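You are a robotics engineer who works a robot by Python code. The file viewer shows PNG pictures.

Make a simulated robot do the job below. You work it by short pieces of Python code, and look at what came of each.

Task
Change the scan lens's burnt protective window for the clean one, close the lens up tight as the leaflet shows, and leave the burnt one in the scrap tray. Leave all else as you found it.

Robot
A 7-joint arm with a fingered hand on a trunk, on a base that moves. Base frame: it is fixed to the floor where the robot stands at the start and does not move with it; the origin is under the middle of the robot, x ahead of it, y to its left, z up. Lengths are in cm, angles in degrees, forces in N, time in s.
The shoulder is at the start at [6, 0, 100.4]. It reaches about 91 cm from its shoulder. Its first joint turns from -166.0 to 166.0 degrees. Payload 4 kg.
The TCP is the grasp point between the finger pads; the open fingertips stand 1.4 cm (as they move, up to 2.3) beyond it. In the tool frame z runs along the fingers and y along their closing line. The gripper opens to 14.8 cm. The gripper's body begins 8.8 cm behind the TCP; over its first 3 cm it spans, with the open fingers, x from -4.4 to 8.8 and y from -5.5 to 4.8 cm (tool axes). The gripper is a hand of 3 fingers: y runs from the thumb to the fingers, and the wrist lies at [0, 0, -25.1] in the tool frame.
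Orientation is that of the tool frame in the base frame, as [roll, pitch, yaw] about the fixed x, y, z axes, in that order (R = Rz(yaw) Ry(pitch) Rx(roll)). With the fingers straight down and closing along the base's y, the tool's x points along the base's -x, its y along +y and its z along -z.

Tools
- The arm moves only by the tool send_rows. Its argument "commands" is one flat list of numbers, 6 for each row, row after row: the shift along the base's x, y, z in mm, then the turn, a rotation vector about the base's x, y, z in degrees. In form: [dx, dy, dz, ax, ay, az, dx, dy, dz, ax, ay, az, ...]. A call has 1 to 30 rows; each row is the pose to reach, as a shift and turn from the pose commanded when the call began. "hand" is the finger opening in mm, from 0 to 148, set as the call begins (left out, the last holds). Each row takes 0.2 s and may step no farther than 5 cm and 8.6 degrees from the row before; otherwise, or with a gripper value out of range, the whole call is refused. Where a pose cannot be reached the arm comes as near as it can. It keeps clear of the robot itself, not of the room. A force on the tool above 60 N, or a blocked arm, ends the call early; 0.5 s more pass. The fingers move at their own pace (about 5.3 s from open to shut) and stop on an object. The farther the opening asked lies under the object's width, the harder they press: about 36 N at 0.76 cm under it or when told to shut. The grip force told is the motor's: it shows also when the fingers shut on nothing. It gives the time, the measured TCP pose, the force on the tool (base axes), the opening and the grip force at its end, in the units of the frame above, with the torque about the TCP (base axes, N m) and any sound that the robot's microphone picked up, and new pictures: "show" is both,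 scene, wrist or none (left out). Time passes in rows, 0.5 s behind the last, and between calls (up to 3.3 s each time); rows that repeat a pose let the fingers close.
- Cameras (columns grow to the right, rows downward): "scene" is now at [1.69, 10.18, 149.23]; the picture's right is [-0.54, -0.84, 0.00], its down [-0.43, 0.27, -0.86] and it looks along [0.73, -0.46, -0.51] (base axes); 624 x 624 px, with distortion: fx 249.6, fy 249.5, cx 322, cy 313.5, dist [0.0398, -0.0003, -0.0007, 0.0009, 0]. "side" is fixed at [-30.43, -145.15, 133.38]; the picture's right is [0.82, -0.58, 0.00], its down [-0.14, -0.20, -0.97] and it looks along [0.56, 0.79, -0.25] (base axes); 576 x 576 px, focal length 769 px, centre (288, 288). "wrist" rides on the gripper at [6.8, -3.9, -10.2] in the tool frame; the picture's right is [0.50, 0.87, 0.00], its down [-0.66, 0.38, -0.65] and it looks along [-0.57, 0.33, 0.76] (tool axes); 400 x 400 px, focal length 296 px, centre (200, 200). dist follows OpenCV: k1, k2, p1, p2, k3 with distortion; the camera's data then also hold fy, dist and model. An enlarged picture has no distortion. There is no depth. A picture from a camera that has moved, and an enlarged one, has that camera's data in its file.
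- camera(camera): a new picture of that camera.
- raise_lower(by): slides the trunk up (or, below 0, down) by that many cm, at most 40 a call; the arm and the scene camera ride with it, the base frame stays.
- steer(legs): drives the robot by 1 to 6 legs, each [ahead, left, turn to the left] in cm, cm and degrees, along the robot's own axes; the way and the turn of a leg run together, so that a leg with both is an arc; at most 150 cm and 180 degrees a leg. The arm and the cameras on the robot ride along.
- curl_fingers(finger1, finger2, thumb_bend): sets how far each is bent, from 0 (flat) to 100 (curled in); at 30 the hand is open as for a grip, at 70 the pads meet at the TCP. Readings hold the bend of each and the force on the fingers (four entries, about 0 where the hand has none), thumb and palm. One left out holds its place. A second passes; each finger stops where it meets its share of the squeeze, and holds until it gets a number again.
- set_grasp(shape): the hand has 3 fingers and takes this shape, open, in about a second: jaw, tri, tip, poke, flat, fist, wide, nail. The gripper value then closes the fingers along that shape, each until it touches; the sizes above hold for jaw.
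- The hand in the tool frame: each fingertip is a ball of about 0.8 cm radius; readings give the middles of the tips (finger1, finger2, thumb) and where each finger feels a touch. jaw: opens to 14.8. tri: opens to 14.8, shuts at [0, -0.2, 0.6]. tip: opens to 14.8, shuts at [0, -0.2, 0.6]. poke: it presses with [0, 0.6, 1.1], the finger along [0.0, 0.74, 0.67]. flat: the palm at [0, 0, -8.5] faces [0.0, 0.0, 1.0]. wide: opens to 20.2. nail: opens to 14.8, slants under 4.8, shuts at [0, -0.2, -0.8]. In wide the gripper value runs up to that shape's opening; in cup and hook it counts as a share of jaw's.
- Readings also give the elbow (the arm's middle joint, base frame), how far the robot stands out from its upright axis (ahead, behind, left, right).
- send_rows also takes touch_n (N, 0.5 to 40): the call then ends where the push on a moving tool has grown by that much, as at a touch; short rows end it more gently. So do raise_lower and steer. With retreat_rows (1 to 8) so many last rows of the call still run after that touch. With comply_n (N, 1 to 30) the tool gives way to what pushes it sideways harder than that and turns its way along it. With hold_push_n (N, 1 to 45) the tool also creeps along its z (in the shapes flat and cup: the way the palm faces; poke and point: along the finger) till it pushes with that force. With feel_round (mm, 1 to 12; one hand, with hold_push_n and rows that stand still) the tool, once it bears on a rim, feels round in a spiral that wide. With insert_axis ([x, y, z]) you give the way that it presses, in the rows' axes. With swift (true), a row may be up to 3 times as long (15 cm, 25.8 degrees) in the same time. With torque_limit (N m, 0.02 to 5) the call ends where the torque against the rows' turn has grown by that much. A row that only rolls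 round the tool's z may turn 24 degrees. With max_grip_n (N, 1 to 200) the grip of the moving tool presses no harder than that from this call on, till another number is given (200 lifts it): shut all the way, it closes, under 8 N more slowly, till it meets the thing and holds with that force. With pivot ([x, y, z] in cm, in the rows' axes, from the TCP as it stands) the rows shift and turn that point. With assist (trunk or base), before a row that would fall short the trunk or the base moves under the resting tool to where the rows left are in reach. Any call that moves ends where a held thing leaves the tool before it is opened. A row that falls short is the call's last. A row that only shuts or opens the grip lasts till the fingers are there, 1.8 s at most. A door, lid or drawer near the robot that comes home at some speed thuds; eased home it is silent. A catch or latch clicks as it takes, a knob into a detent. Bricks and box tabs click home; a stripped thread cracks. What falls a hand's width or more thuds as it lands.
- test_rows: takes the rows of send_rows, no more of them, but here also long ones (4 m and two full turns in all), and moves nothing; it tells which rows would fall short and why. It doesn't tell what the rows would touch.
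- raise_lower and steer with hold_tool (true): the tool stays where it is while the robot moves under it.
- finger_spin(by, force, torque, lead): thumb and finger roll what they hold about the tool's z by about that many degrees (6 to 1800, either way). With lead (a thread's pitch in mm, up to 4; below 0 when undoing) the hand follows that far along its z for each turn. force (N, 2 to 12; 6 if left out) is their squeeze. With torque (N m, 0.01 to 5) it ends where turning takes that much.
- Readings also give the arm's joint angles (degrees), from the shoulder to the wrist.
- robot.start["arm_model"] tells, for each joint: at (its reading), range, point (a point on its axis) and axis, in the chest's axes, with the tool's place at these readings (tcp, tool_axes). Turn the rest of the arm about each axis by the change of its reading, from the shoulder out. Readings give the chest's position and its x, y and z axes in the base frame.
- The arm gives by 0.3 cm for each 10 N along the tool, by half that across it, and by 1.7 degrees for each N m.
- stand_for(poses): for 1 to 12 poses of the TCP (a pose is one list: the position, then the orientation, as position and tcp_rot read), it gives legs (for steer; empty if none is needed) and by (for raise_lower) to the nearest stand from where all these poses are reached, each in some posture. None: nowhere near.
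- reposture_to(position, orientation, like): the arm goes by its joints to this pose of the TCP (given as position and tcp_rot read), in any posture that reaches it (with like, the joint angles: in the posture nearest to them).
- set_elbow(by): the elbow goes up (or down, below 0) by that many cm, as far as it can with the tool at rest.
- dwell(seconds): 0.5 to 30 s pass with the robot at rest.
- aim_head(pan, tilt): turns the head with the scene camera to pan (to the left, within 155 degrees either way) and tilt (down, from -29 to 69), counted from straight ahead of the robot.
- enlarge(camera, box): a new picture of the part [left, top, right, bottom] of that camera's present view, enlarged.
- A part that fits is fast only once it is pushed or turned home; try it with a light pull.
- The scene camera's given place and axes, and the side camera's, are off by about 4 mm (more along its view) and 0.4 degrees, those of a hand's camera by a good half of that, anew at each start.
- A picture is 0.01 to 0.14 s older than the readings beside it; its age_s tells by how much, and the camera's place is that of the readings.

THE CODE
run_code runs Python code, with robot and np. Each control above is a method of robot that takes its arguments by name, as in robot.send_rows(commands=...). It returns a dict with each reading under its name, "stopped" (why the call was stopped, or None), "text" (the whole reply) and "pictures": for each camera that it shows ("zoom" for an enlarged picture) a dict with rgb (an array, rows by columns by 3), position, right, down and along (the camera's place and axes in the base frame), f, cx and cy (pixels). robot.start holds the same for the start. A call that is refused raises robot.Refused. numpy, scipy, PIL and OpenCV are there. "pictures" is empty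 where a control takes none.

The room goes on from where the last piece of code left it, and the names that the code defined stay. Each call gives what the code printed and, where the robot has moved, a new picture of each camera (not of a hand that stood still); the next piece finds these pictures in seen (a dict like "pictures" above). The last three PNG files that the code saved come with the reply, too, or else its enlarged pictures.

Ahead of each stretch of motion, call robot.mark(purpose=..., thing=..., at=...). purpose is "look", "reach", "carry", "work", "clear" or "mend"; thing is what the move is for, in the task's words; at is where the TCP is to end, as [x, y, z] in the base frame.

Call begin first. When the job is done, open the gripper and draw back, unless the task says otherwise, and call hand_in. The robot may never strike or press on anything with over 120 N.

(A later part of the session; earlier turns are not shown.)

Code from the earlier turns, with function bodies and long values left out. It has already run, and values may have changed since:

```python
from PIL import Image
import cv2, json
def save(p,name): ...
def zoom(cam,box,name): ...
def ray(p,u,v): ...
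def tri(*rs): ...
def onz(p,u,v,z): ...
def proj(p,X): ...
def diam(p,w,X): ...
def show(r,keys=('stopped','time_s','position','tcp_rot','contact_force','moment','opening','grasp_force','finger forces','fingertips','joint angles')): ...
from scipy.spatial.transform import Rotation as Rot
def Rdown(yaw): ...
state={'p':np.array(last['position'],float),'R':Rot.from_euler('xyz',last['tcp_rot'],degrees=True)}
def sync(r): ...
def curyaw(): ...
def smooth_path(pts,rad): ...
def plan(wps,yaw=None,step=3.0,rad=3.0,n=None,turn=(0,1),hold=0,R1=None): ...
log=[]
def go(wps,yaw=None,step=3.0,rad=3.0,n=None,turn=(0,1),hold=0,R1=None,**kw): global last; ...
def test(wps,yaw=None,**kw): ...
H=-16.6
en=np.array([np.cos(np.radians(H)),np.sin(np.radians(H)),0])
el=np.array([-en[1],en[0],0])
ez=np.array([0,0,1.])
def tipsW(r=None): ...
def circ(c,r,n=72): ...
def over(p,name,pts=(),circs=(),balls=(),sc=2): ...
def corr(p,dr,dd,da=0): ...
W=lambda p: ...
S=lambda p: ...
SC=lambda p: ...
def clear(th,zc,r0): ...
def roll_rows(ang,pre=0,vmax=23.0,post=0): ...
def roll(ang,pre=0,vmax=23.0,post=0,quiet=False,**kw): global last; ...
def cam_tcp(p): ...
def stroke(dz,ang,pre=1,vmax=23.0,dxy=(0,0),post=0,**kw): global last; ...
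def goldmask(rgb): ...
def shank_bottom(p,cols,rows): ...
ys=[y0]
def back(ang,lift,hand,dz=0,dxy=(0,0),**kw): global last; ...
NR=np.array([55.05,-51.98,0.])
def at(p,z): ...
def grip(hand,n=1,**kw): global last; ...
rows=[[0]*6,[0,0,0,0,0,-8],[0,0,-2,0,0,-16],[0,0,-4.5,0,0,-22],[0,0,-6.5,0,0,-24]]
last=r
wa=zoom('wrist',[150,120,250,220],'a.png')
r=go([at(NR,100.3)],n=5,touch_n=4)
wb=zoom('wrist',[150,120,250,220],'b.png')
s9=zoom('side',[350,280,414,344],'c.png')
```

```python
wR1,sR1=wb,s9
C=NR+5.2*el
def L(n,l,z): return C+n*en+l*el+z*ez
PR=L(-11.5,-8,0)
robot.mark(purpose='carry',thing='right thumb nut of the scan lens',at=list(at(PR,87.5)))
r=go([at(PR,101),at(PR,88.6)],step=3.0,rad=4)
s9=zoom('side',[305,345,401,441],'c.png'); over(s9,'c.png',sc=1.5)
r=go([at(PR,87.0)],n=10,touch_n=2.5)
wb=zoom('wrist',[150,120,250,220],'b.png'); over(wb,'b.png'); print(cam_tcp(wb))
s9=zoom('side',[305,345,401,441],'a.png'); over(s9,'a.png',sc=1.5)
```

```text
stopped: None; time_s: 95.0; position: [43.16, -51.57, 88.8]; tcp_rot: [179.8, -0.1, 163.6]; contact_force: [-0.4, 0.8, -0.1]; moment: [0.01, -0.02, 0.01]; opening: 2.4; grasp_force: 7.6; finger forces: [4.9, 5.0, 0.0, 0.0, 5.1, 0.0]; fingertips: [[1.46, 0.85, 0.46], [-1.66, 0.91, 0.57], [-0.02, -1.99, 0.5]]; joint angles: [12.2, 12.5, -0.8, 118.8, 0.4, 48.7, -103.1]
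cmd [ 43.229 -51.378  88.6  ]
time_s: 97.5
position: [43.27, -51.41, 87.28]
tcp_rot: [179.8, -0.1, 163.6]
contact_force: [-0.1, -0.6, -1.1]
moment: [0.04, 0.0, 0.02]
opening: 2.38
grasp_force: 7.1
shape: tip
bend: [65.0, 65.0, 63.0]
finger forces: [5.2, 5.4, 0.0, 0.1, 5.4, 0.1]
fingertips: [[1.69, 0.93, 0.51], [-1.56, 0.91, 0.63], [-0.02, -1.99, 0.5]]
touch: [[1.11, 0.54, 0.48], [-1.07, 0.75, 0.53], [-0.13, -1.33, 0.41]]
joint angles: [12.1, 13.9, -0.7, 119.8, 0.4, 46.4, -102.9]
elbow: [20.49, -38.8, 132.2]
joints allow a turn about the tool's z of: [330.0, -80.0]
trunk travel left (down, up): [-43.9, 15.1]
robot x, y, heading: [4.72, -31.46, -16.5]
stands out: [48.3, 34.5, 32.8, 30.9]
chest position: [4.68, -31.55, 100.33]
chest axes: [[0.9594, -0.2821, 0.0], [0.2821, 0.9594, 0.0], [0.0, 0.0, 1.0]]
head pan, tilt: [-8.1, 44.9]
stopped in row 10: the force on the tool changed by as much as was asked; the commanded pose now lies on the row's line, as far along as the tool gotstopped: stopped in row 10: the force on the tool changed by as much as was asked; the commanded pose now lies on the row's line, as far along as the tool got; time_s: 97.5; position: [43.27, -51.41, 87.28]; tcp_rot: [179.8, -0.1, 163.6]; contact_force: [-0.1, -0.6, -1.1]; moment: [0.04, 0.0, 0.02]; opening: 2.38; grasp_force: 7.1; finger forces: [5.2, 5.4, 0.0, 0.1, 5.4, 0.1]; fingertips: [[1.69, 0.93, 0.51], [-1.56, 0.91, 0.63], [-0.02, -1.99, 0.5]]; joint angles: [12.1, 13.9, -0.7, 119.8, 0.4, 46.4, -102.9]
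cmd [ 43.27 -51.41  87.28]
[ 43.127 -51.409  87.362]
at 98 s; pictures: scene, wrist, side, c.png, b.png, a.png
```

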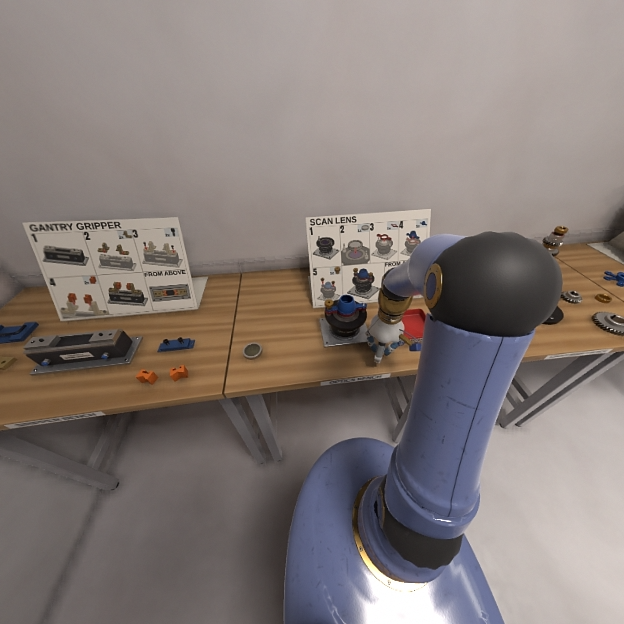

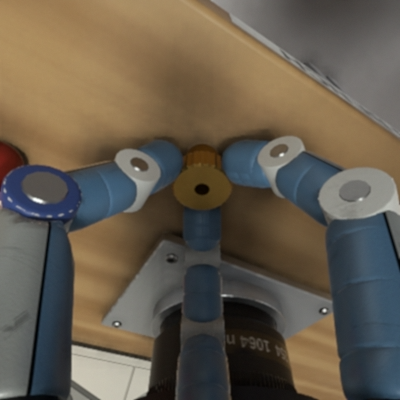

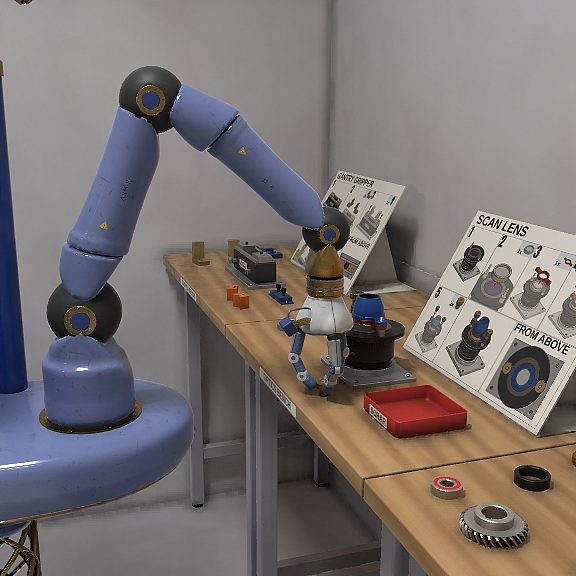

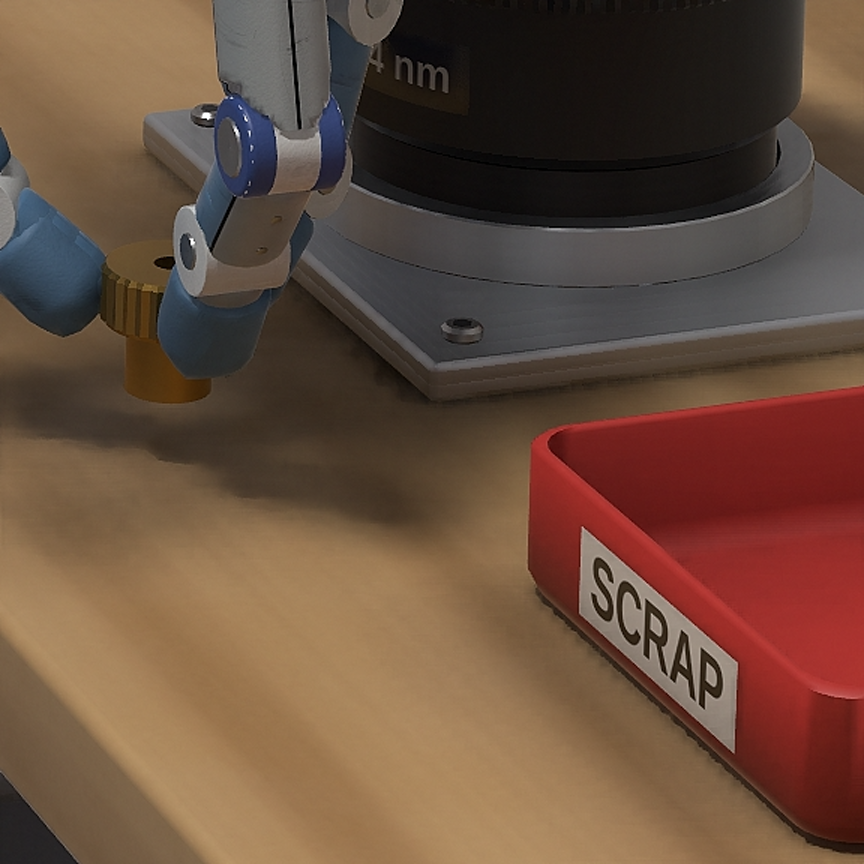

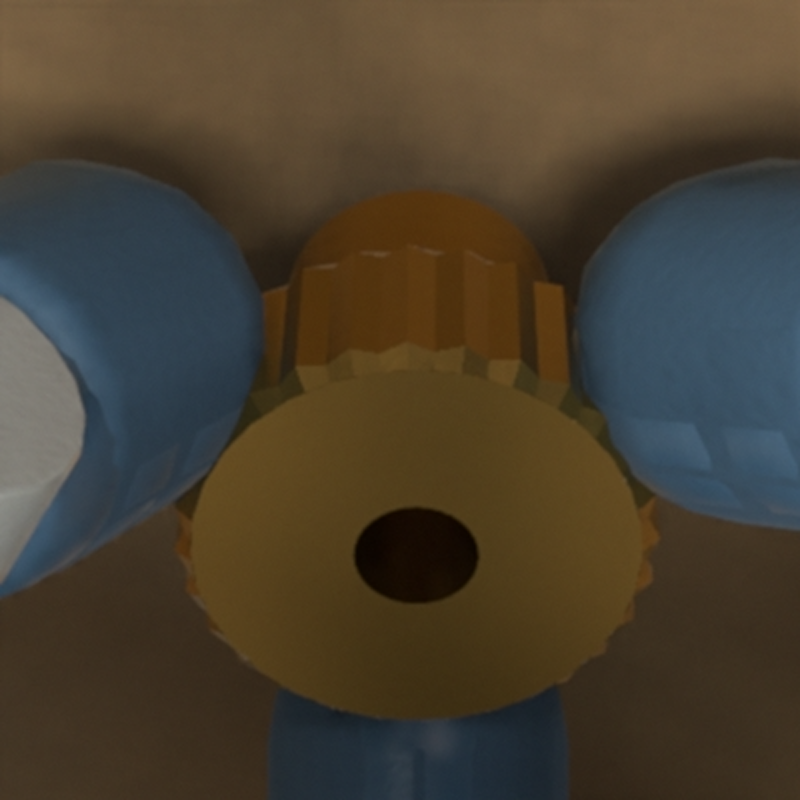

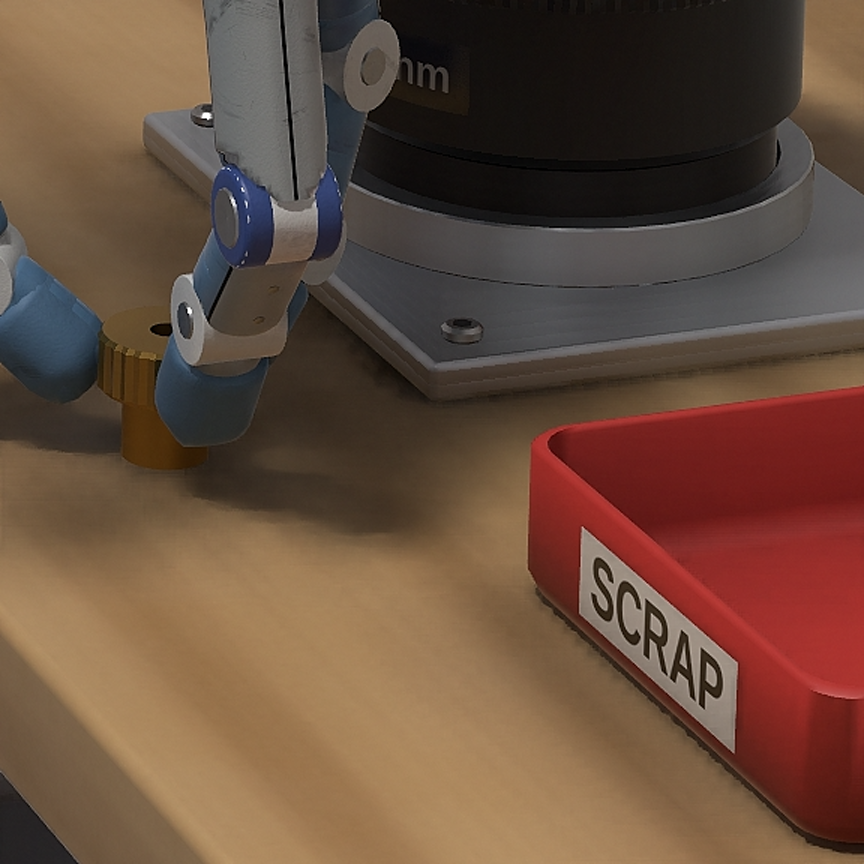

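```python
state['p']=at(PR,87.27); state['R']=Rdown(180+H)
wPR=wb
NL=NR+np.array([2.97,9.98,0]); C=(NL+NR)/2
robot.mark(purpose='clear',thing='right thumb nut of the scan lens',at=list(at(PR,92)))
grip(36)
robot.mark(purpose='reach',thing='left thumb nut of the scan lens',at=list(at(NL,98.5)))
r=go([at(PR,103.5),at(NL,103.5),at(NL,100.6)],219+H,step=3.2,rad=[4,2.5],turn=(0.15,0.9))
wb=zoom('wrist',[150,110,250,210],'b.png'); over(wb,'b.png'); print(cam_tcp(wb))
s9=zoom('side',[290,270,430,410],'a.png'); over(s9,'a.png',sc=1.5)
```

```text
stopped: None; time_s: 98.8; position: [43.28, -51.4, 87.25]; tcp_rot: [179.8, -0.1, 163.6]; contact_force: [0.3, 0.1, -0.9]; moment: [0.02, -0.02, 0.02]; opening: 3.64; grasp_force: 0.0; finger forces: [0.0, 0.0, 0.0, 0.1, 0.1, 0.0]; fingertips: [[2.13, 1.28, 0.55], [-2.25, 1.32, 0.5], [-0.02, -2.59, 0.52]]; touch: None
stopped: None; time_s: 102.5; position: [58.11, -42.16, 100.75]; tcp_rot: [180.0, -0.1, -157.6]; contact_force: [0.2, 0.1, -0.8]; moment: [0.0, -0.03, 0.03]; opening: 3.64; grasp_force: 0.0; finger forces: [0.1, 0.0, 0.0, 0.1, 0.0, 0.0]; fingertips: [[2.13, 1.28, 0.55], [-2.25, 1.32, 0.5], [-0.02, -2.59, 0.52]]; joint angles: [1.3, 22.7, 9.9, 81.6, -4.0, 76.2, -120.1]
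cmd [ 58.02 -42.   100.6 ]
[ 57.961 -42.223 100.82 ]
at 103 s; pictures: scene, wrist, side, b.png, a.png
```

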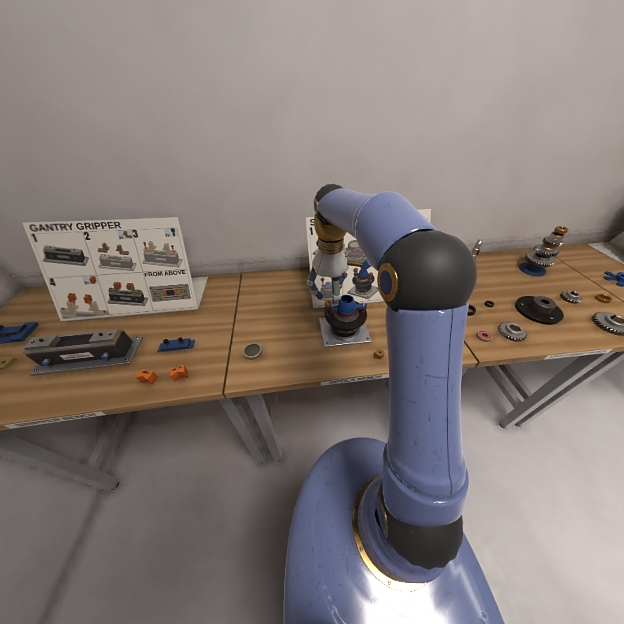

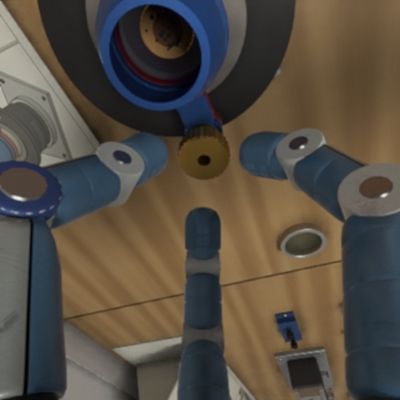

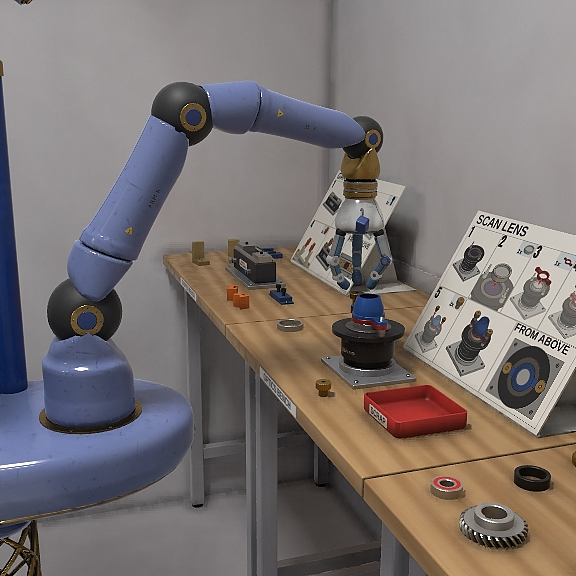

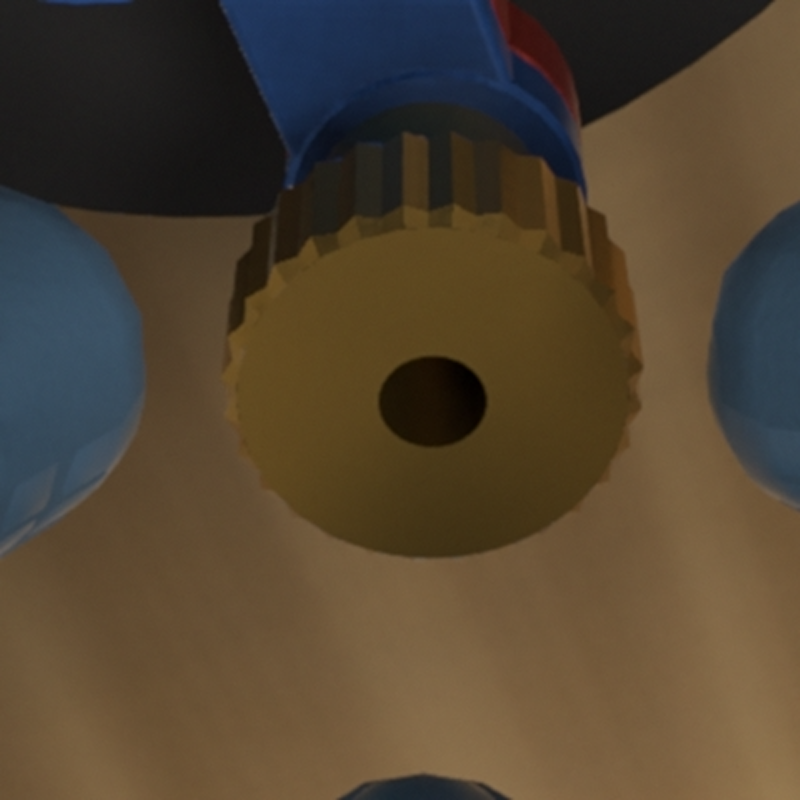

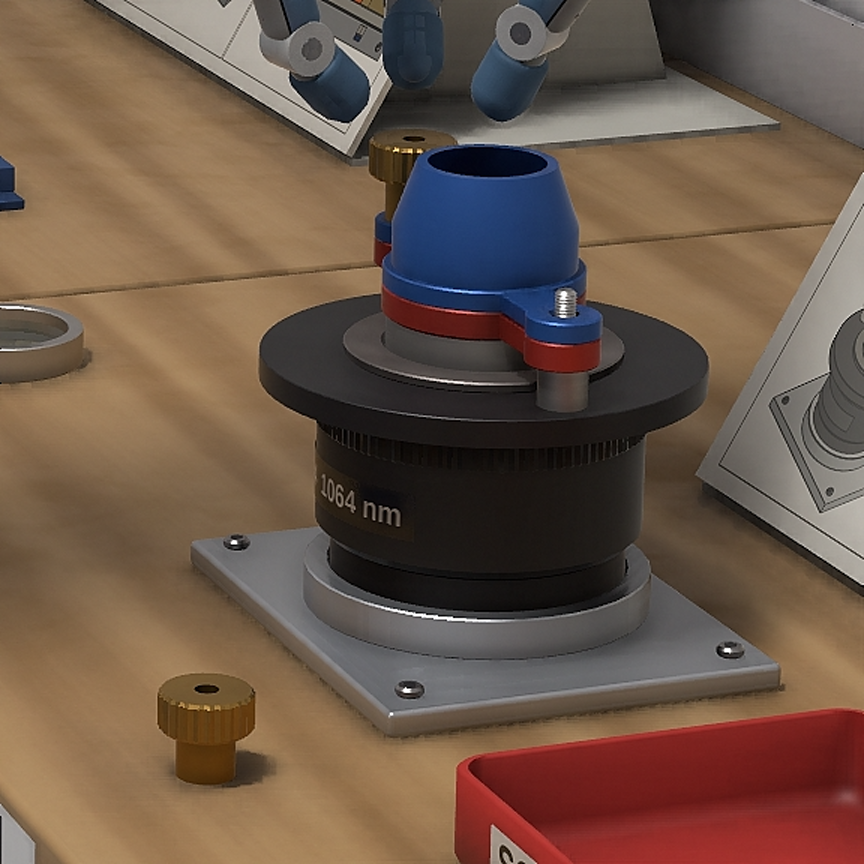

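```python
r=go([at(NL,98.4)],n=5,touch_n=6,hand=32)
robot.mark(purpose='work',thing='left thumb nut of the scan lens',at=list(at(NL,98.5)))
grip(15,max_grip_n=22)
wa=zoom('wrist',[150,120,250,220],'a.png'); over(wa,'a.png'); print(cam_tcp(wa))
sL0=zoom('side',[335,275,383,323],'c.png')
r=stroke(0,42,pre=0,vmax=7,torque_limit=0.7)
wb=zoom('wrist',[150,120,250,220],'b.png'); over(wb,'b.png'); print(cam_tcp(wb))
s9=zoom('side',[335,275,383,323],'c.png'); over(s9,'c.png',sc=1.5); print(r['text'])
```

```text
stopped: None; time_s: 103.9; position: [58.07, -42.18, 98.5]; tcp_rot: [180.0, -0.1, -157.6]; contact_force: [-0.7, -0.2, -0.5]; moment: [0.01, 0.01, 0.03]; opening: 3.2; grasp_force: 0.0; finger forces: [0.1, 0.0, 0.0, 0.0, 0.0, 0.1]; fingertips: [[2.19, 1.3, 0.61], [-2.14, 1.19, 0.62], [0.03, -2.43, 0.58]]; joint angles: [1.3, 23.2, 10.0, 84.7, -4.2, 72.5, -119.8]
cmd [ 58.02 -42.    98.4 ]
stopped: None; time_s: 105.2; position: [58.06, -42.08, 98.41]; tcp_rot: [180.0, -0.1, -157.3]; contact_force: [1.0, 1.4, 1.3]; moment: [0.01, -0.02, -0.01]; opening: 2.32; grasp_force: 16.9; finger forces: [13.0, 14.2, 0.1, 0.0, 13.2, 0.0]; fingertips: [[1.53, 0.91, 0.5], [-1.49, 0.96, 0.52], [-0.05, -1.79, 0.49]]; touch: [[1.08, 0.69, 0.56], [-1.12, 0.6, 0.52], [0.02, -1.17, 0.47]]
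[ 58.071 -42.093  98.45 ]
stopped: None; time_s: 107.0; position: [58.06, -42.12, 98.39]; tcp_rot: [179.8, 0.0, -115.6]; contact_force: [0.0, 0.7, 1.0]; moment: [0.01, 0.02, 0.0]; opening: 2.32; grasp_force: 21.9; finger forces: [18.4, 20.5, 0.1, 0.0, 18.3, 0.0]; fingertips: [[1.4, 0.92, 0.43], [-1.57, 0.77, 0.47], [0.0, -1.73, 0.48]]; touch: [[0.96, 0.69, 0.58], [-1.24, 0.59, 0.46], [0.04, -1.17, 0.5]]
cmd [ 58.02 -42.    98.4 ]
[ 57.961 -42.142  98.31 ]
time_s: 107.0
position: [58.06, -42.12, 98.39]
tcp_rot: [179.8, 0.0, -115.6]
contact_force: [0.0, 0.7, 1.0]
moment: [0.01, 0.02, 0.0]
opening: 2.32
grasp_force: 21.9
shape: tip
bend: [66.0, 65.0, 64.0]
finger forces: [18.4, 20.5, 0.1, 0.0, 18.3, 0.0]
fingertips: [[1.4, 0.92, 0.43], [-1.57, 0.77, 0.47], [0.0, -1.73, 0.48]]
touch: [[0.96, 0.69, 0.58], [-1.24, 0.59, 0.46], [0.04, -1.17, 0.5]]
joint angles: [7.1, 24.0, 17.8, 84.6, -7.5, 72.8, -159.2]
elbow: [26.29, -38.95, 129.82]
joints allow a turn about the tool's z of: [360.0, -20.0]
trunk travel left (down, up): [-43.9, 15.1]
robot x, y, heading: [4.72, -31.46, -16.5]
stands out: [60.6, 34.5, 32.8, 30.9]
chest position: [4.7, -31.54, 100.33]
chest axes: [[0.9594, -0.2822, -0.0002], [0.2822, 0.9594, -0.0002], [0.0002, 0.0001, 1.0]]
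head pan, tilt: [-8.1, 44.9]
at 107 s; pictures: scene, wrist, side, a.png, b.png, c.png
```

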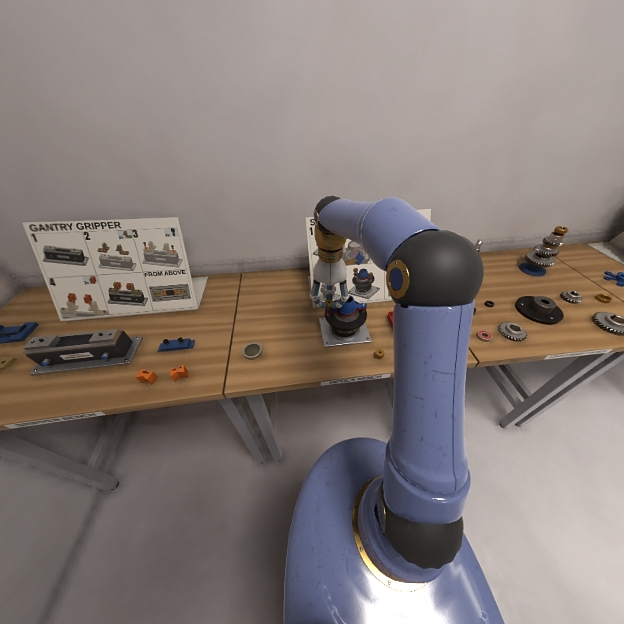

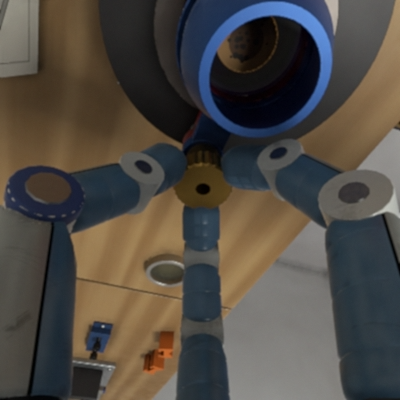

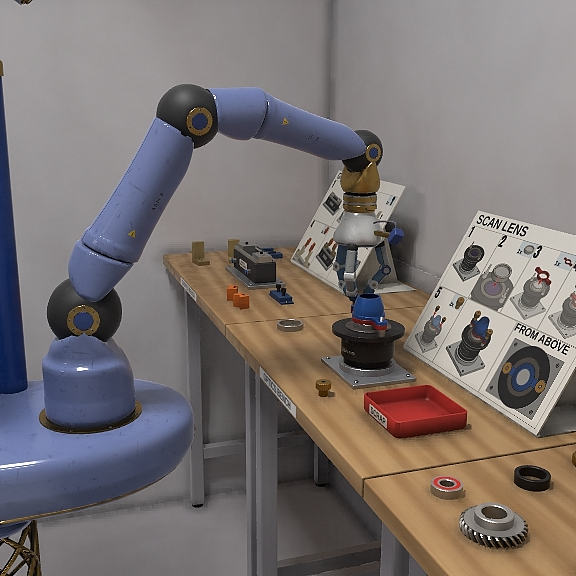

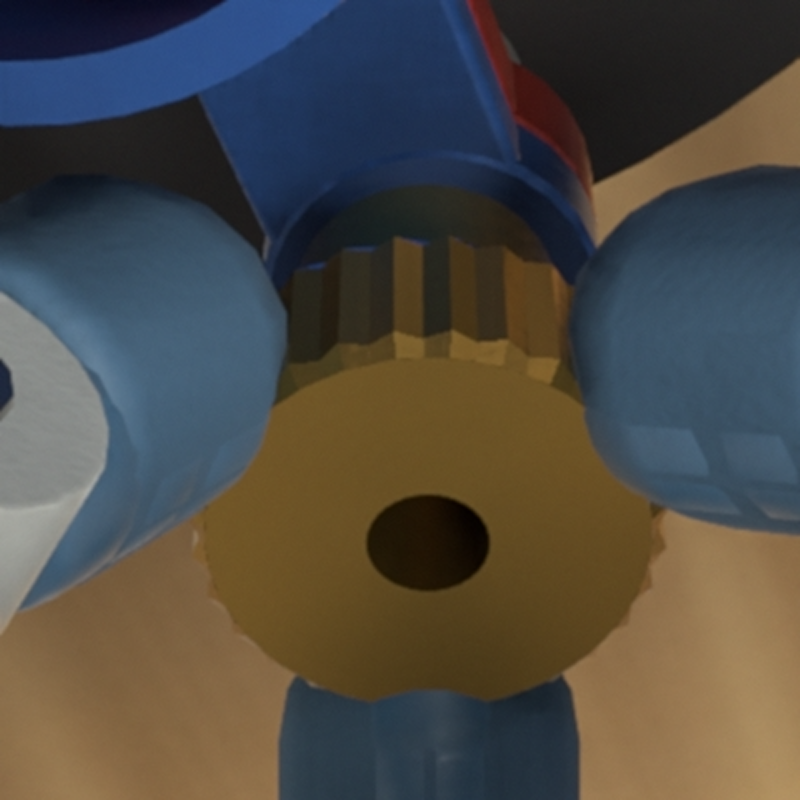

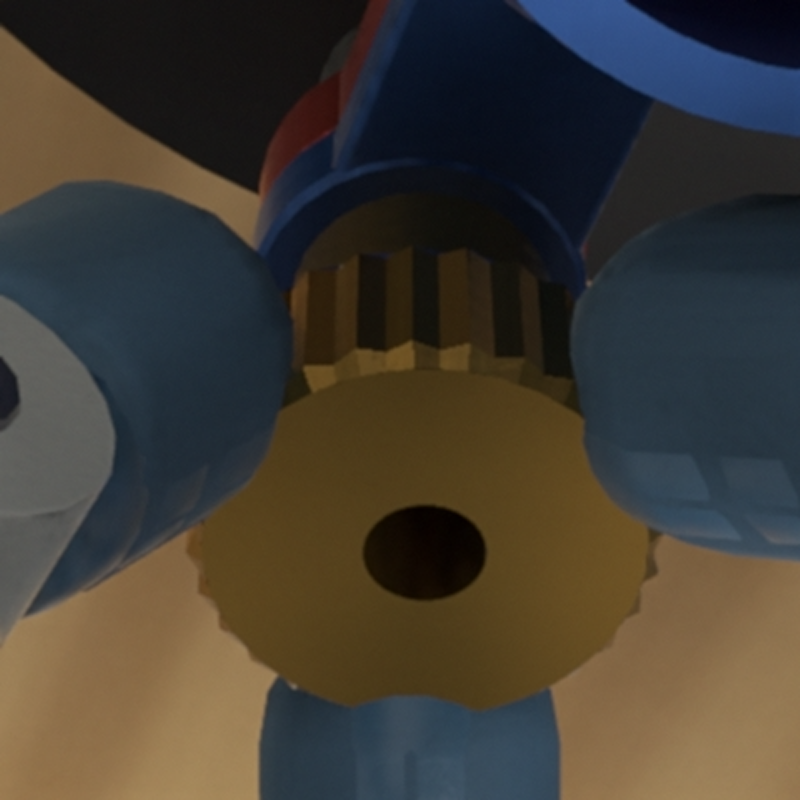

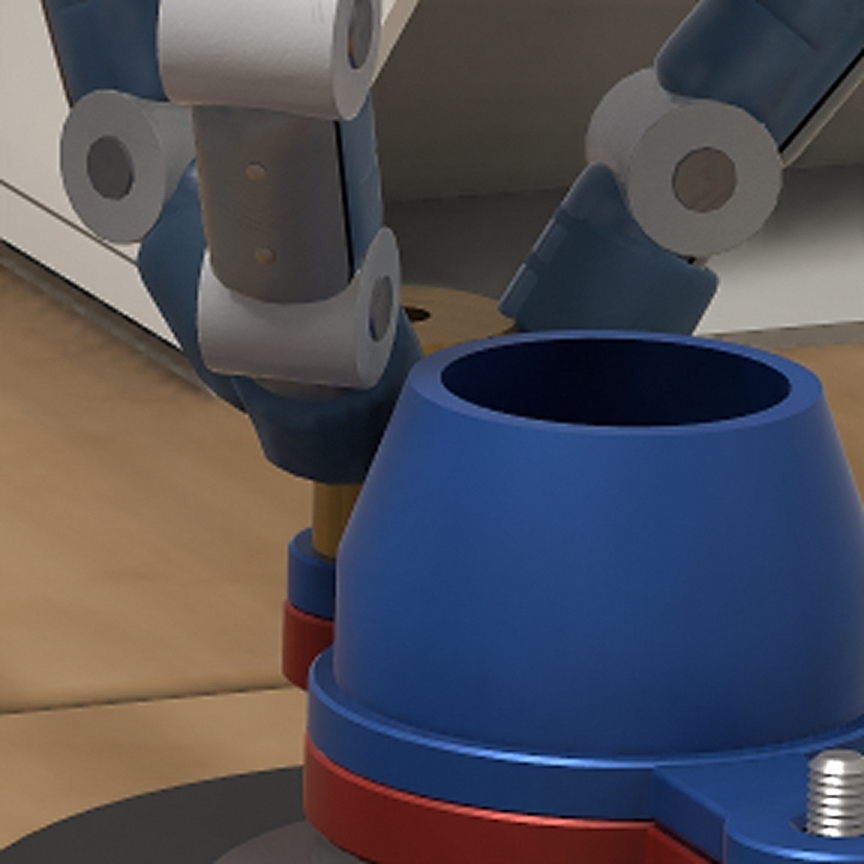

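```python
def back2(ang,ztop,zend,hand,up=1,**kw):
    global last
    z0=state['p'][2]
    rows=roll_rows(ang,pre=1+up,post=1); rows[1:-1,2]=(ztop-z0)*10; rows[-1,2]=(zend-z0)*10
    for i in range(up): rows[1+i,2]=(ztop-z0)*10*(i+1)/up
    r=robot.send_rows(commands=[float(x) for x in rows.ravel()],hand=hand,**kw); last=r; log.append(r)
    if r['stopped']: print(r['text']); sync(r); raise Exception('stopped')
    state['p']=at(state['p'],zend); state['R']=Rot.from_rotvec([0,0,ang],degrees=True)*state['R']
    if 'sound' in r['text']: print(r['text'])
    show(r,('time_s','position','tcp_rot','contact_force','opening','finger forces')); return r
ims=[sL0['rgb'][150:450,150:330]]
for k,(z,cl) in enumerate([(99.22,18),(99.3,18),(99.38,18)]):
    back2(-345 if k==0 else -324,99.8,z,30 if k==0 else 28,up=2 if k==0 else 1)
    r=stroke(0,324,pre=2,hand=cl,max_grip_n=5,torque_limit=0.3)
    s9=zoom('side',[335,275,383,323],'c.png'); ims.append(s9['rgb'][150:450,150:330])
    if r['stopped']: break
Image.fromarray(cv2.resize(np.hstack(ims).astype(np.uint8),None,fx=2,fy=2,interpolation=cv2.INTER_CUBIC)).save('c.png')
wa=zoom('wrist',[150,120,250,220],'a.png'); over(wa,'a.png'); print(cam_tcp(wa))
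```

```text
time_s: 112.1; position: [58.04, -42.12, 99.15]; tcp_rot: [180.0, 0.0, -100.5]; contact_force: [0.4, -0.2, 0.5]; opening: 2.86; finger forces: [0.0, 0.0, 0.1, 0.0, 0.1, 0.1]
stopped: None; time_s: 116.3; position: [58.03, -41.97, 99.45]; tcp_rot: [179.8, 0.1, -136.5]; contact_force: [0.4, 1.8, 4.9]; moment: [0.03, -0.01, -0.02]; opening: 1.93; grasp_force: 5.5; finger forces: [4.5, 2.5, 0.0, 0.0, 3.2, 0.0]; fingertips: [[1.1, 0.86, 0.41], [-1.4, 0.53, 0.44], [0.07, -1.35, 0.36]]; touch: [[0.99, 0.72, 1.22], [-1.08, 0.63, 1.21], [-0.01, -1.33, 1.11]]
cmd [ 58.02 -42.    99.22]
time_s: 121.2; position: [58.11, -41.97, 99.48]; tcp_rot: [179.7, 0.2, -100.7]; contact_force: [0.3, -0.4, -0.7]; opening: 2.8; finger forces: [0.1, 0.0, 0.1, 0.0, 0.0, 0.0]
stopped: None; time_s: 125.7; position: [58.0, -42.1, 99.61]; tcp_rot: [180.0, 0.3, -136.4]; contact_force: [0.3, 2.2, 7.1]; moment: [0.01, -0.01, 0.0]; opening: 1.93; grasp_force: 4.5; finger forces: [2.7, 6.4, 0.0, 0.0, 4.3, 0.1]; fingertips: [[1.13, 0.75, 0.33], [-1.36, 0.6, 0.38], [0.01, -1.29, 0.41]]; touch: [[1.1, 0.62, 1.26], [-1.02, 0.63, 1.15], [0.04, -1.27, 1.18]]
cmd [ 58.02 -42.    99.3 ]
time_s: 130.8; position: [57.96, -42.02, 99.38]; tcp_rot: [-179.9, 0.0, -100.6]; contact_force: [-0.9, -0.2, 0.0]; opening: 2.83; finger forces: [0.0, 0.1, 0.0, 0.1, 0.1, 0.0]
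time_s: 134.7
position: [58.08, -42.17, 99.6]
tcp_rot: [-179.9, 0.2, 175.4]
contact_force: [1.2, -1.6, 2.0]
moment: [0.04, -0.03, 0.01]
opening: 1.89
grasp_force: 0.1
shape: tip
bend: [64.0, 64.0, 65.0]
finger forces: [0.2, 1.8, 0.0, 0.0, 0.7, 0.1]
fingertips: [[1.64, 0.84, 0.75], [-1.68, 1.0, 0.72], [0.0, -1.7, 0.62]]
touch: [-, [-1.22, 0.85, 0.97], [-0.18, -1.18, 0.99]]
joint angles: [1.8, 22.7, 10.5, 83.9, -4.2, 73.6, -92.6]
elbow: [26.23, -37.57, 130.1]
joints allow a turn about the tool's z of: [310.0, -90.0]
trunk travel left (down, up): [-44.0, 15.0]
robot x, y, heading: [4.72, -31.46, -16.5]
stands out: [59.3, 34.5, 32.8, 30.9]
chest position: [4.66, -31.61, 100.46]
chest axes: [[0.9593, -0.2823, 0.0], [0.2823, 0.9593, 0.0], [0.0, 0.0, 1.0]]
head pan, tilt: [-8.1, 44.9]
stopped in row 16: the held thing left the tool; the commanded pose is now the measured one
stopped: stopped in row 16: the held thing left the tool; the commanded pose is now the measured one; time_s: 134.7; position: [58.08, -42.17, 99.6]; tcp_rot: [-179.9, 0.2, 175.4]; contact_force: [1.2, -1.6, 2.0]; moment: [0.04, -0.03, 0.01]; opening: 1.89; grasp_force: 0.1; finger forces: [0.2, 1.8, 0.0, 0.0, 0.7, 0.1]; fingertips: [[1.64, 0.84, 0.75], [-1.68, 1.0, 0.72], [0.0, -1.7, 0.62]]; touch: [None, [-1.22, 0.85, 0.97], [-0.18, -1.18, 0.99]]
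cmd [ 58.02 -42.    99.38]
[ 57.871 -42.098  99.52 ]
at 135 s; pictures: scene, wrist, side, c.png, a.png
```

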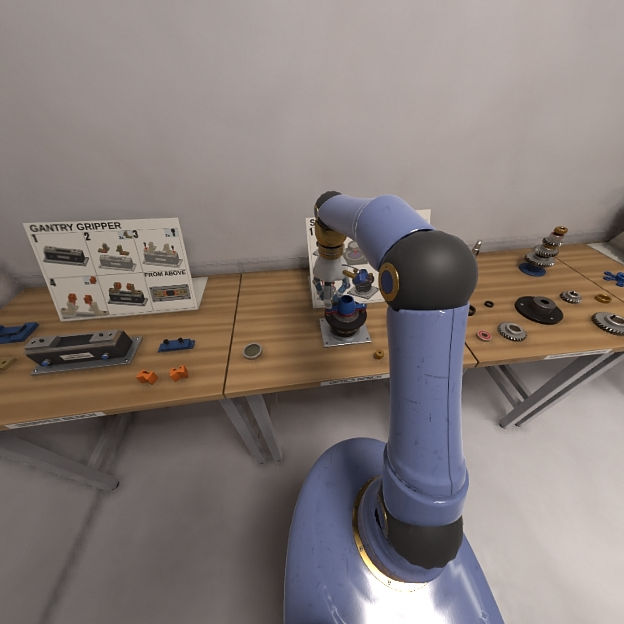

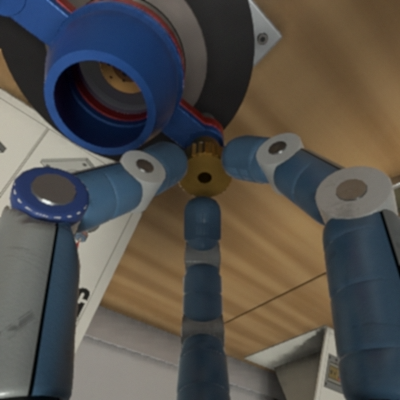

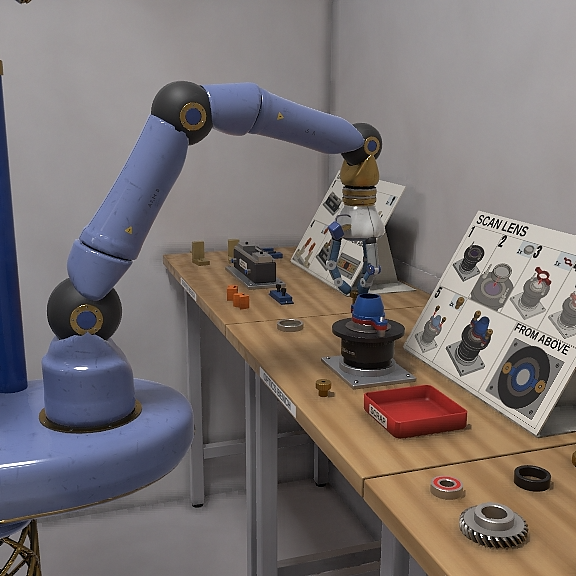

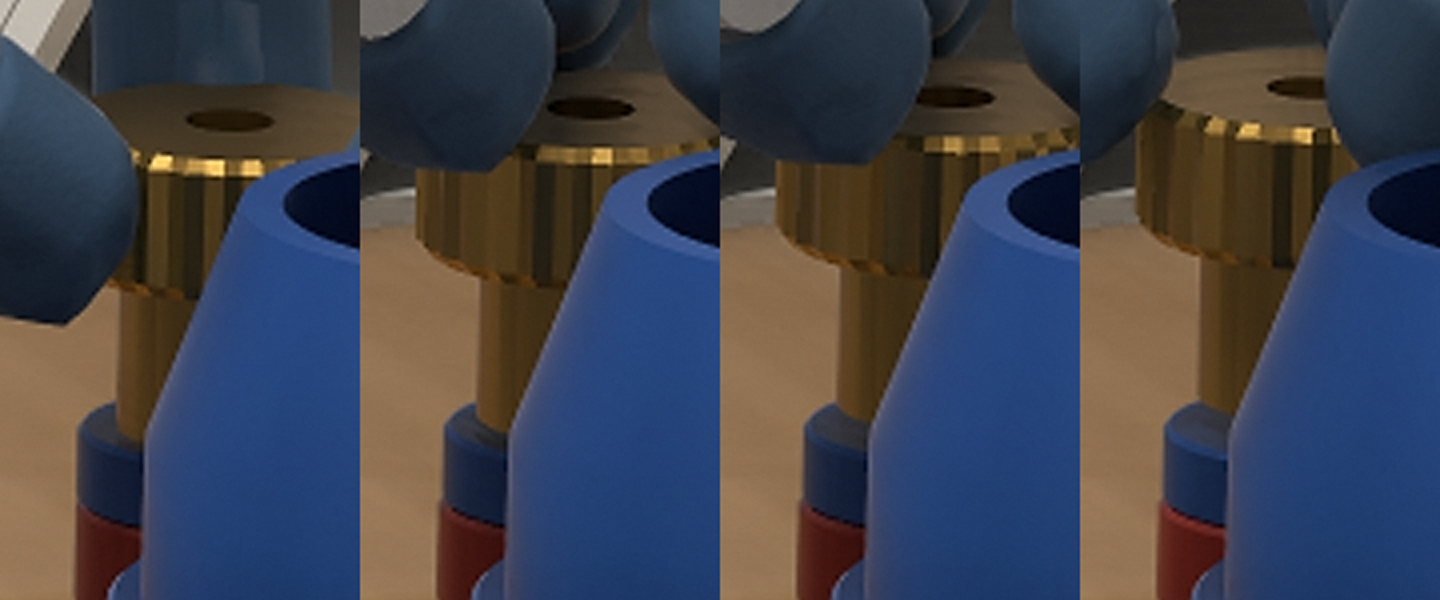

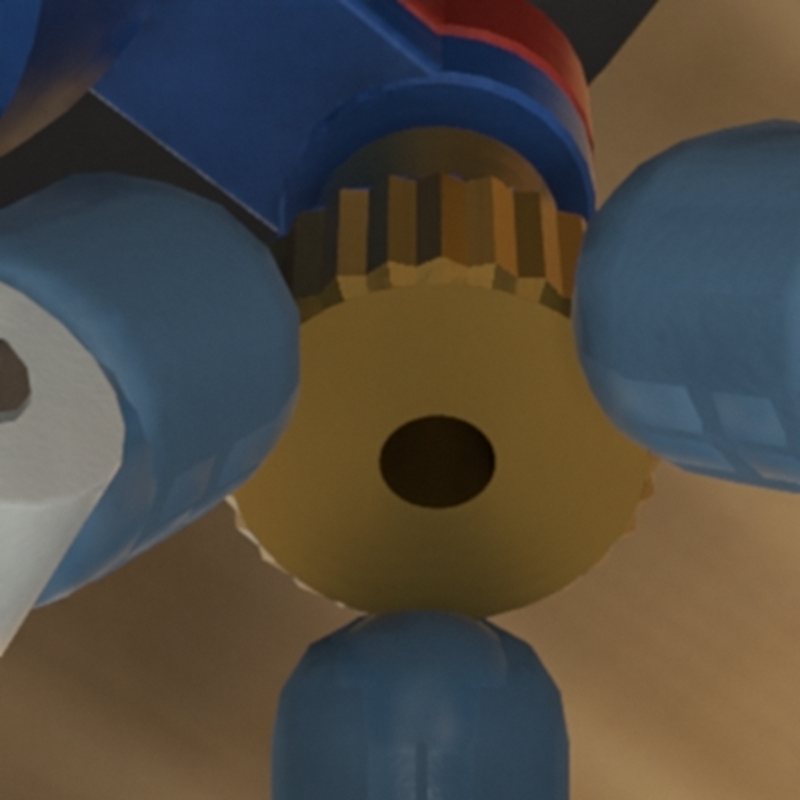

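```python
state['p']=at(NL,99.47)
for k,(z,cl,bk) in enumerate([(99.42,15,-276),(99.42,15,-324)]):
    back2(bk,99.8,z,29)
    r=stroke(0,324,pre=1,hand=cl,max_grip_n=5,torque_limit=0.3)
    s9=zoom('side',[335,275,383,323],'c.png'); ims.append(s9['rgb'][150:450,150:330])
    if r['stopped']: break
Image.fromarray(cv2.resize(np.hstack([ims[0]]+ims[-3:]).astype(np.uint8),None,fx=2,fy=2,interpolation=cv2.INTER_CUBIC)).save('c.png')
wa=zoom('wrist',[150,120,250,220],'a.png'); over(wa,'a.png'); print(cam_tcp(wa))
```

```text
time_s: 138.5; position: [58.08, -42.17, 99.52]; tcp_rot: [-179.7, 0.4, -100.9]; contact_force: [-0.1, -1.0, -0.9]; opening: 2.87; finger forces: [0.0, 0.1, 0.0, 0.0, 0.1, 0.1]
stopped: None; time_s: 142.8; position: [58.05, -42.0, 99.73]; tcp_rot: [179.9, 0.4, -136.5]; contact_force: [0.5, 3.9, 5.8]; moment: [0.06, -0.02, -0.05]; opening: 2.0; grasp_force: 4.7; finger forces: [3.3, 4.7, 0.0, 0.1, 1.7, 0.0]; fingertips: [[1.19, 0.87, 0.35], [-1.32, 0.73, 0.36], [0.08, -1.31, 0.39]]; touch: [[1.1, 0.6, 1.2], [-1.01, 0.74, 1.29], [-0.11, -1.29, 1.2]]
cmd [ 58.02 -42.    99.42]
time_s: 147.8; position: [58.01, -42.19, 99.55]; tcp_rot: [-179.9, 0.2, -100.9]; contact_force: [-0.2, 1.1, -0.2]; opening: 2.82; finger forces: [0.0, 0.1, 0.0, 0.1, 0.2, 0.0]
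stopped: None; time_s: 152.1; position: [57.98, -42.16, 99.85]; tcp_rot: [-179.7, 0.6, -137.0]; contact_force: [0.6, 1.9, 7.6]; moment: [0.03, -0.03, 0.0]; opening: 2.08; grasp_force: 5.3; finger forces: [3.1, 4.6, 0.0, 0.0, 5.9, 0.1]; fingertips: [[1.22, 0.91, 0.35], [-1.37, 0.6, 0.33], [0.02, -1.29, 0.4]]; touch: [[1.05, 0.68, 1.22], [-1.15, 0.56, 1.22], [0.03, -1.34, 1.22]]
cmd [ 58.02 -42.    99.42]
[ 57.651 -41.924  99.74 ]
at 152 s; pictures: scene, wrist, side, c.png, a.png
```

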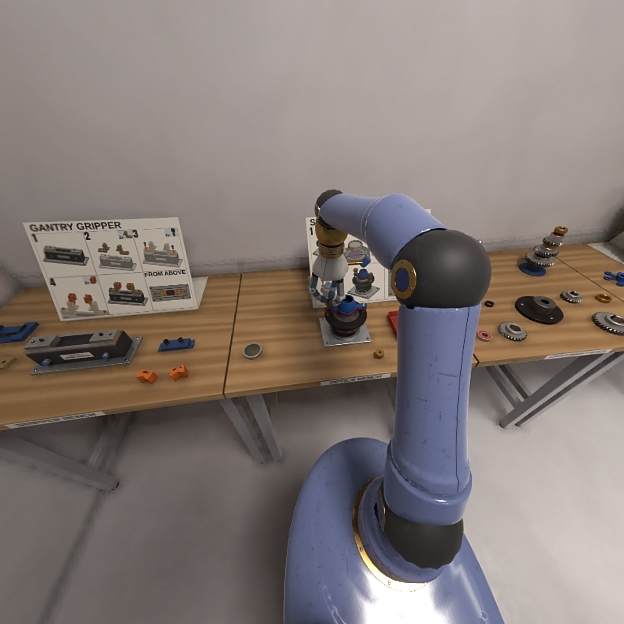

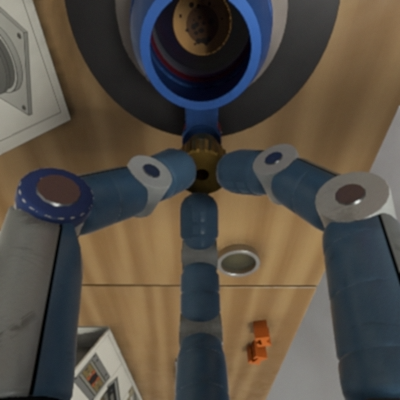

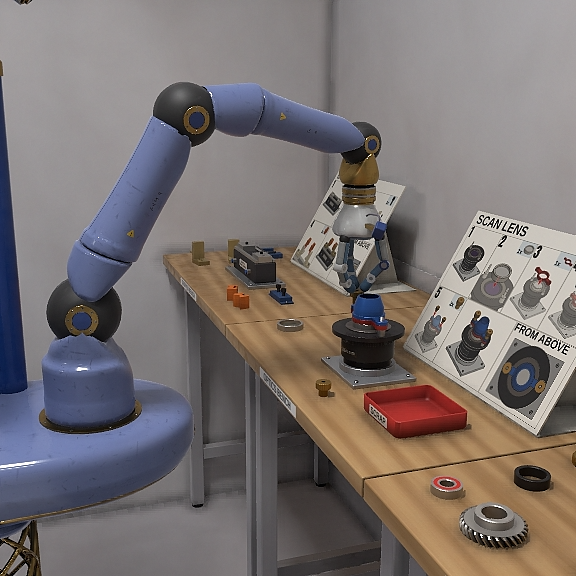

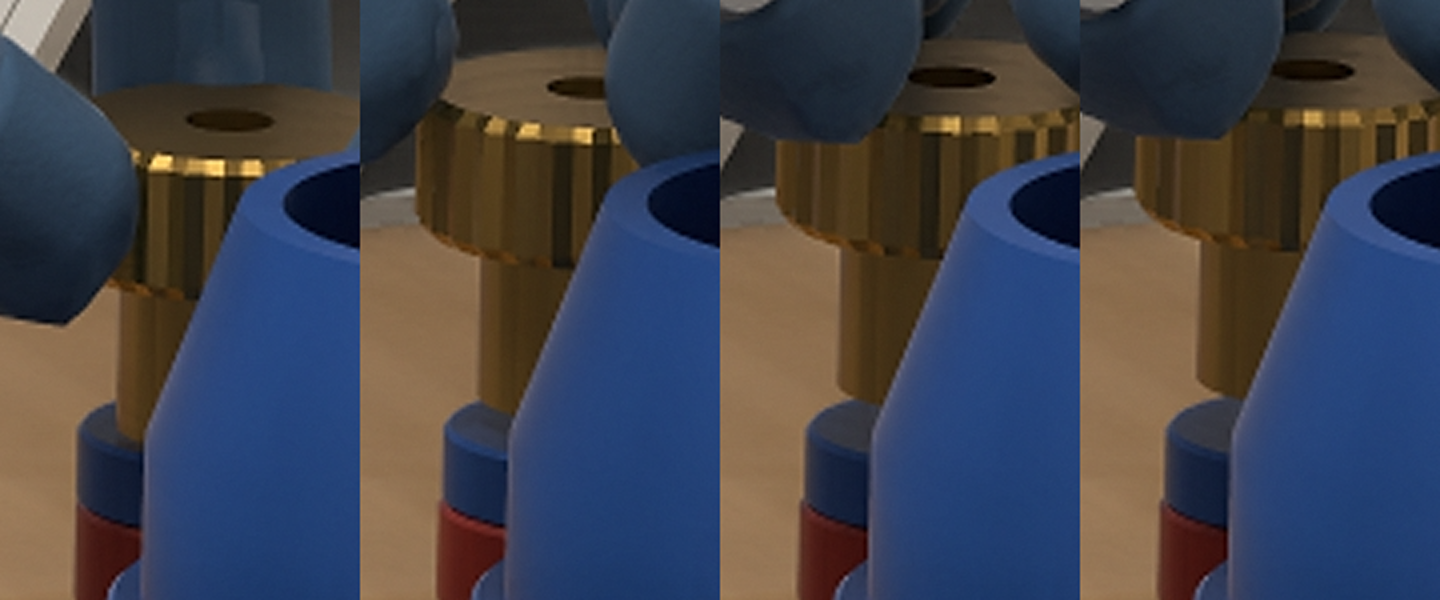

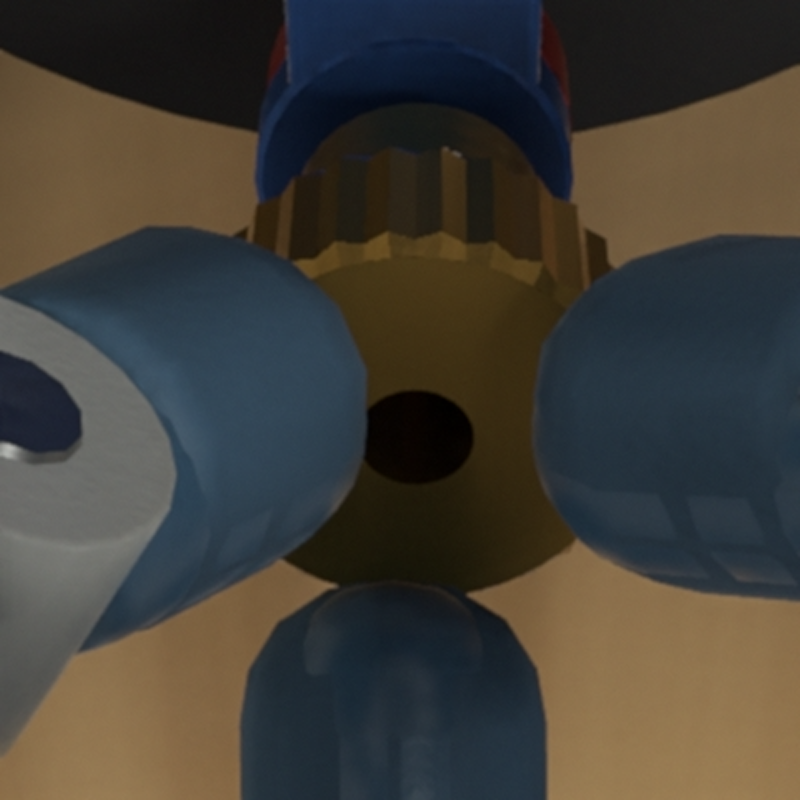

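```python
state['R']=Rot.from_euler('xyz',[-179.85,0.32,-136.9],degrees=True)
def go0(wps,yaw=None,n=None,step=3.0,rad=3.0,turn=(0,1),**kw):
    # as go, with a first row that only works the fingers
    global last
    rows,p1,R1=plan(wps,yaw,step,rad,n,turn)
    rows=np.vstack([np.zeros(6),rows])
    r=robot.send_rows(commands=[float(x) for x in rows.ravel()],**kw); last=r; log.append(r)
    if r['stopped']: sync(r); print(r['text'])
    else: state['p']=p1; state['R']=R1
    if 'sound' in r['text']: print(r['text'])
    show(r); print('cmd',state['p']); return r
robot.mark(purpose='reach',thing='left thumb nut of the scan lens',at=list(at(NL,98.8)))
go0([at(NL,98.72)],240+H,n=3,hand=32)
grip(15,max_grip_n=7)
wL0=zoom('wrist',[150,120,250,220],'a.png'); over(wL0,'a.png'); print(cam_tcp(wL0))
robot.mark(purpose='carry',thing='left thumb nut of the scan lens',at=list(at(NL,100.3)))
r=go([at(NL,100.3)],n=5,touch_n=4)
wL1=zoom('wrist',[150,120,250,220],'b.png'); over(wL1,'b.png'); print(cam_tcp(wL1))
sL1=zoom('side',[335,275,383,323],'c.png'); over(sL1,'c.png',sc=1.5)
```

```text
stopped: None; time_s: 154.8; position: [57.93, -42.23, 99.0]; tcp_rot: [179.8, -0.2, -136.6]; contact_force: [-0.5, 0.1, 0.4]; moment: [-0.01, 0.0, 0.02]; opening: 3.24; grasp_force: 0.0; finger forces: [0.0, 0.1, 0.1, 0.0, 0.0, 0.0]; fingertips: [[2.08, 1.19, 0.59], [-2.17, 1.17, 0.56], [0.0, -2.37, 0.55]]; joint angles: [9.0, 23.9, 20.3, 84.2, -8.5, 73.7, -137.6]
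cmd [ 58.02 -42.    98.72]
stopped: None; time_s: 156.1; position: [57.97, -42.18, 98.86]; tcp_rot: [179.8, -0.2, -136.6]; contact_force: [0.2, 0.2, 0.3]; moment: [0.03, -0.02, 0.01]; opening: 2.26; grasp_force: 4.6; finger forces: [3.2, 5.7, 0.0, 0.1, 4.7, 0.0]; fingertips: [[1.47, 0.92, 0.46], [-1.77, 1.04, 0.63], [0.02, -1.84, 0.58]]; touch: [[1.01, 0.73, 0.47], [-1.35, 0.66, 0.67], [-0.09, -1.19, 0.59]]
[ 57.981 -42.054  98.84 ]
stopped: None; time_s: 157.6; position: [58.0, -41.98, 100.32]; tcp_rot: [179.8, -0.2, -136.6]; contact_force: [0.1, 0.4, -1.4]; moment: [-0.01, 0.01, 0.0]; opening: 2.1; grasp_force: 6.9; finger forces: [4.8, 7.1, 0.0, 0.0, 6.2, 0.0]; fingertips: [[1.41, 0.94, 0.51], [-1.74, 0.92, 0.55], [0.02, -1.84, 0.58]]; joint angles: [8.9, 23.5, 20.5, 82.2, -8.3, 76.1, -137.7]
cmd [ 58.02 -42.   100.3 ]
[ 57.881 -42.054 100.42 ]
at 158 s; pictures: scene, wrist, side, a.png, b.png, c.png
```

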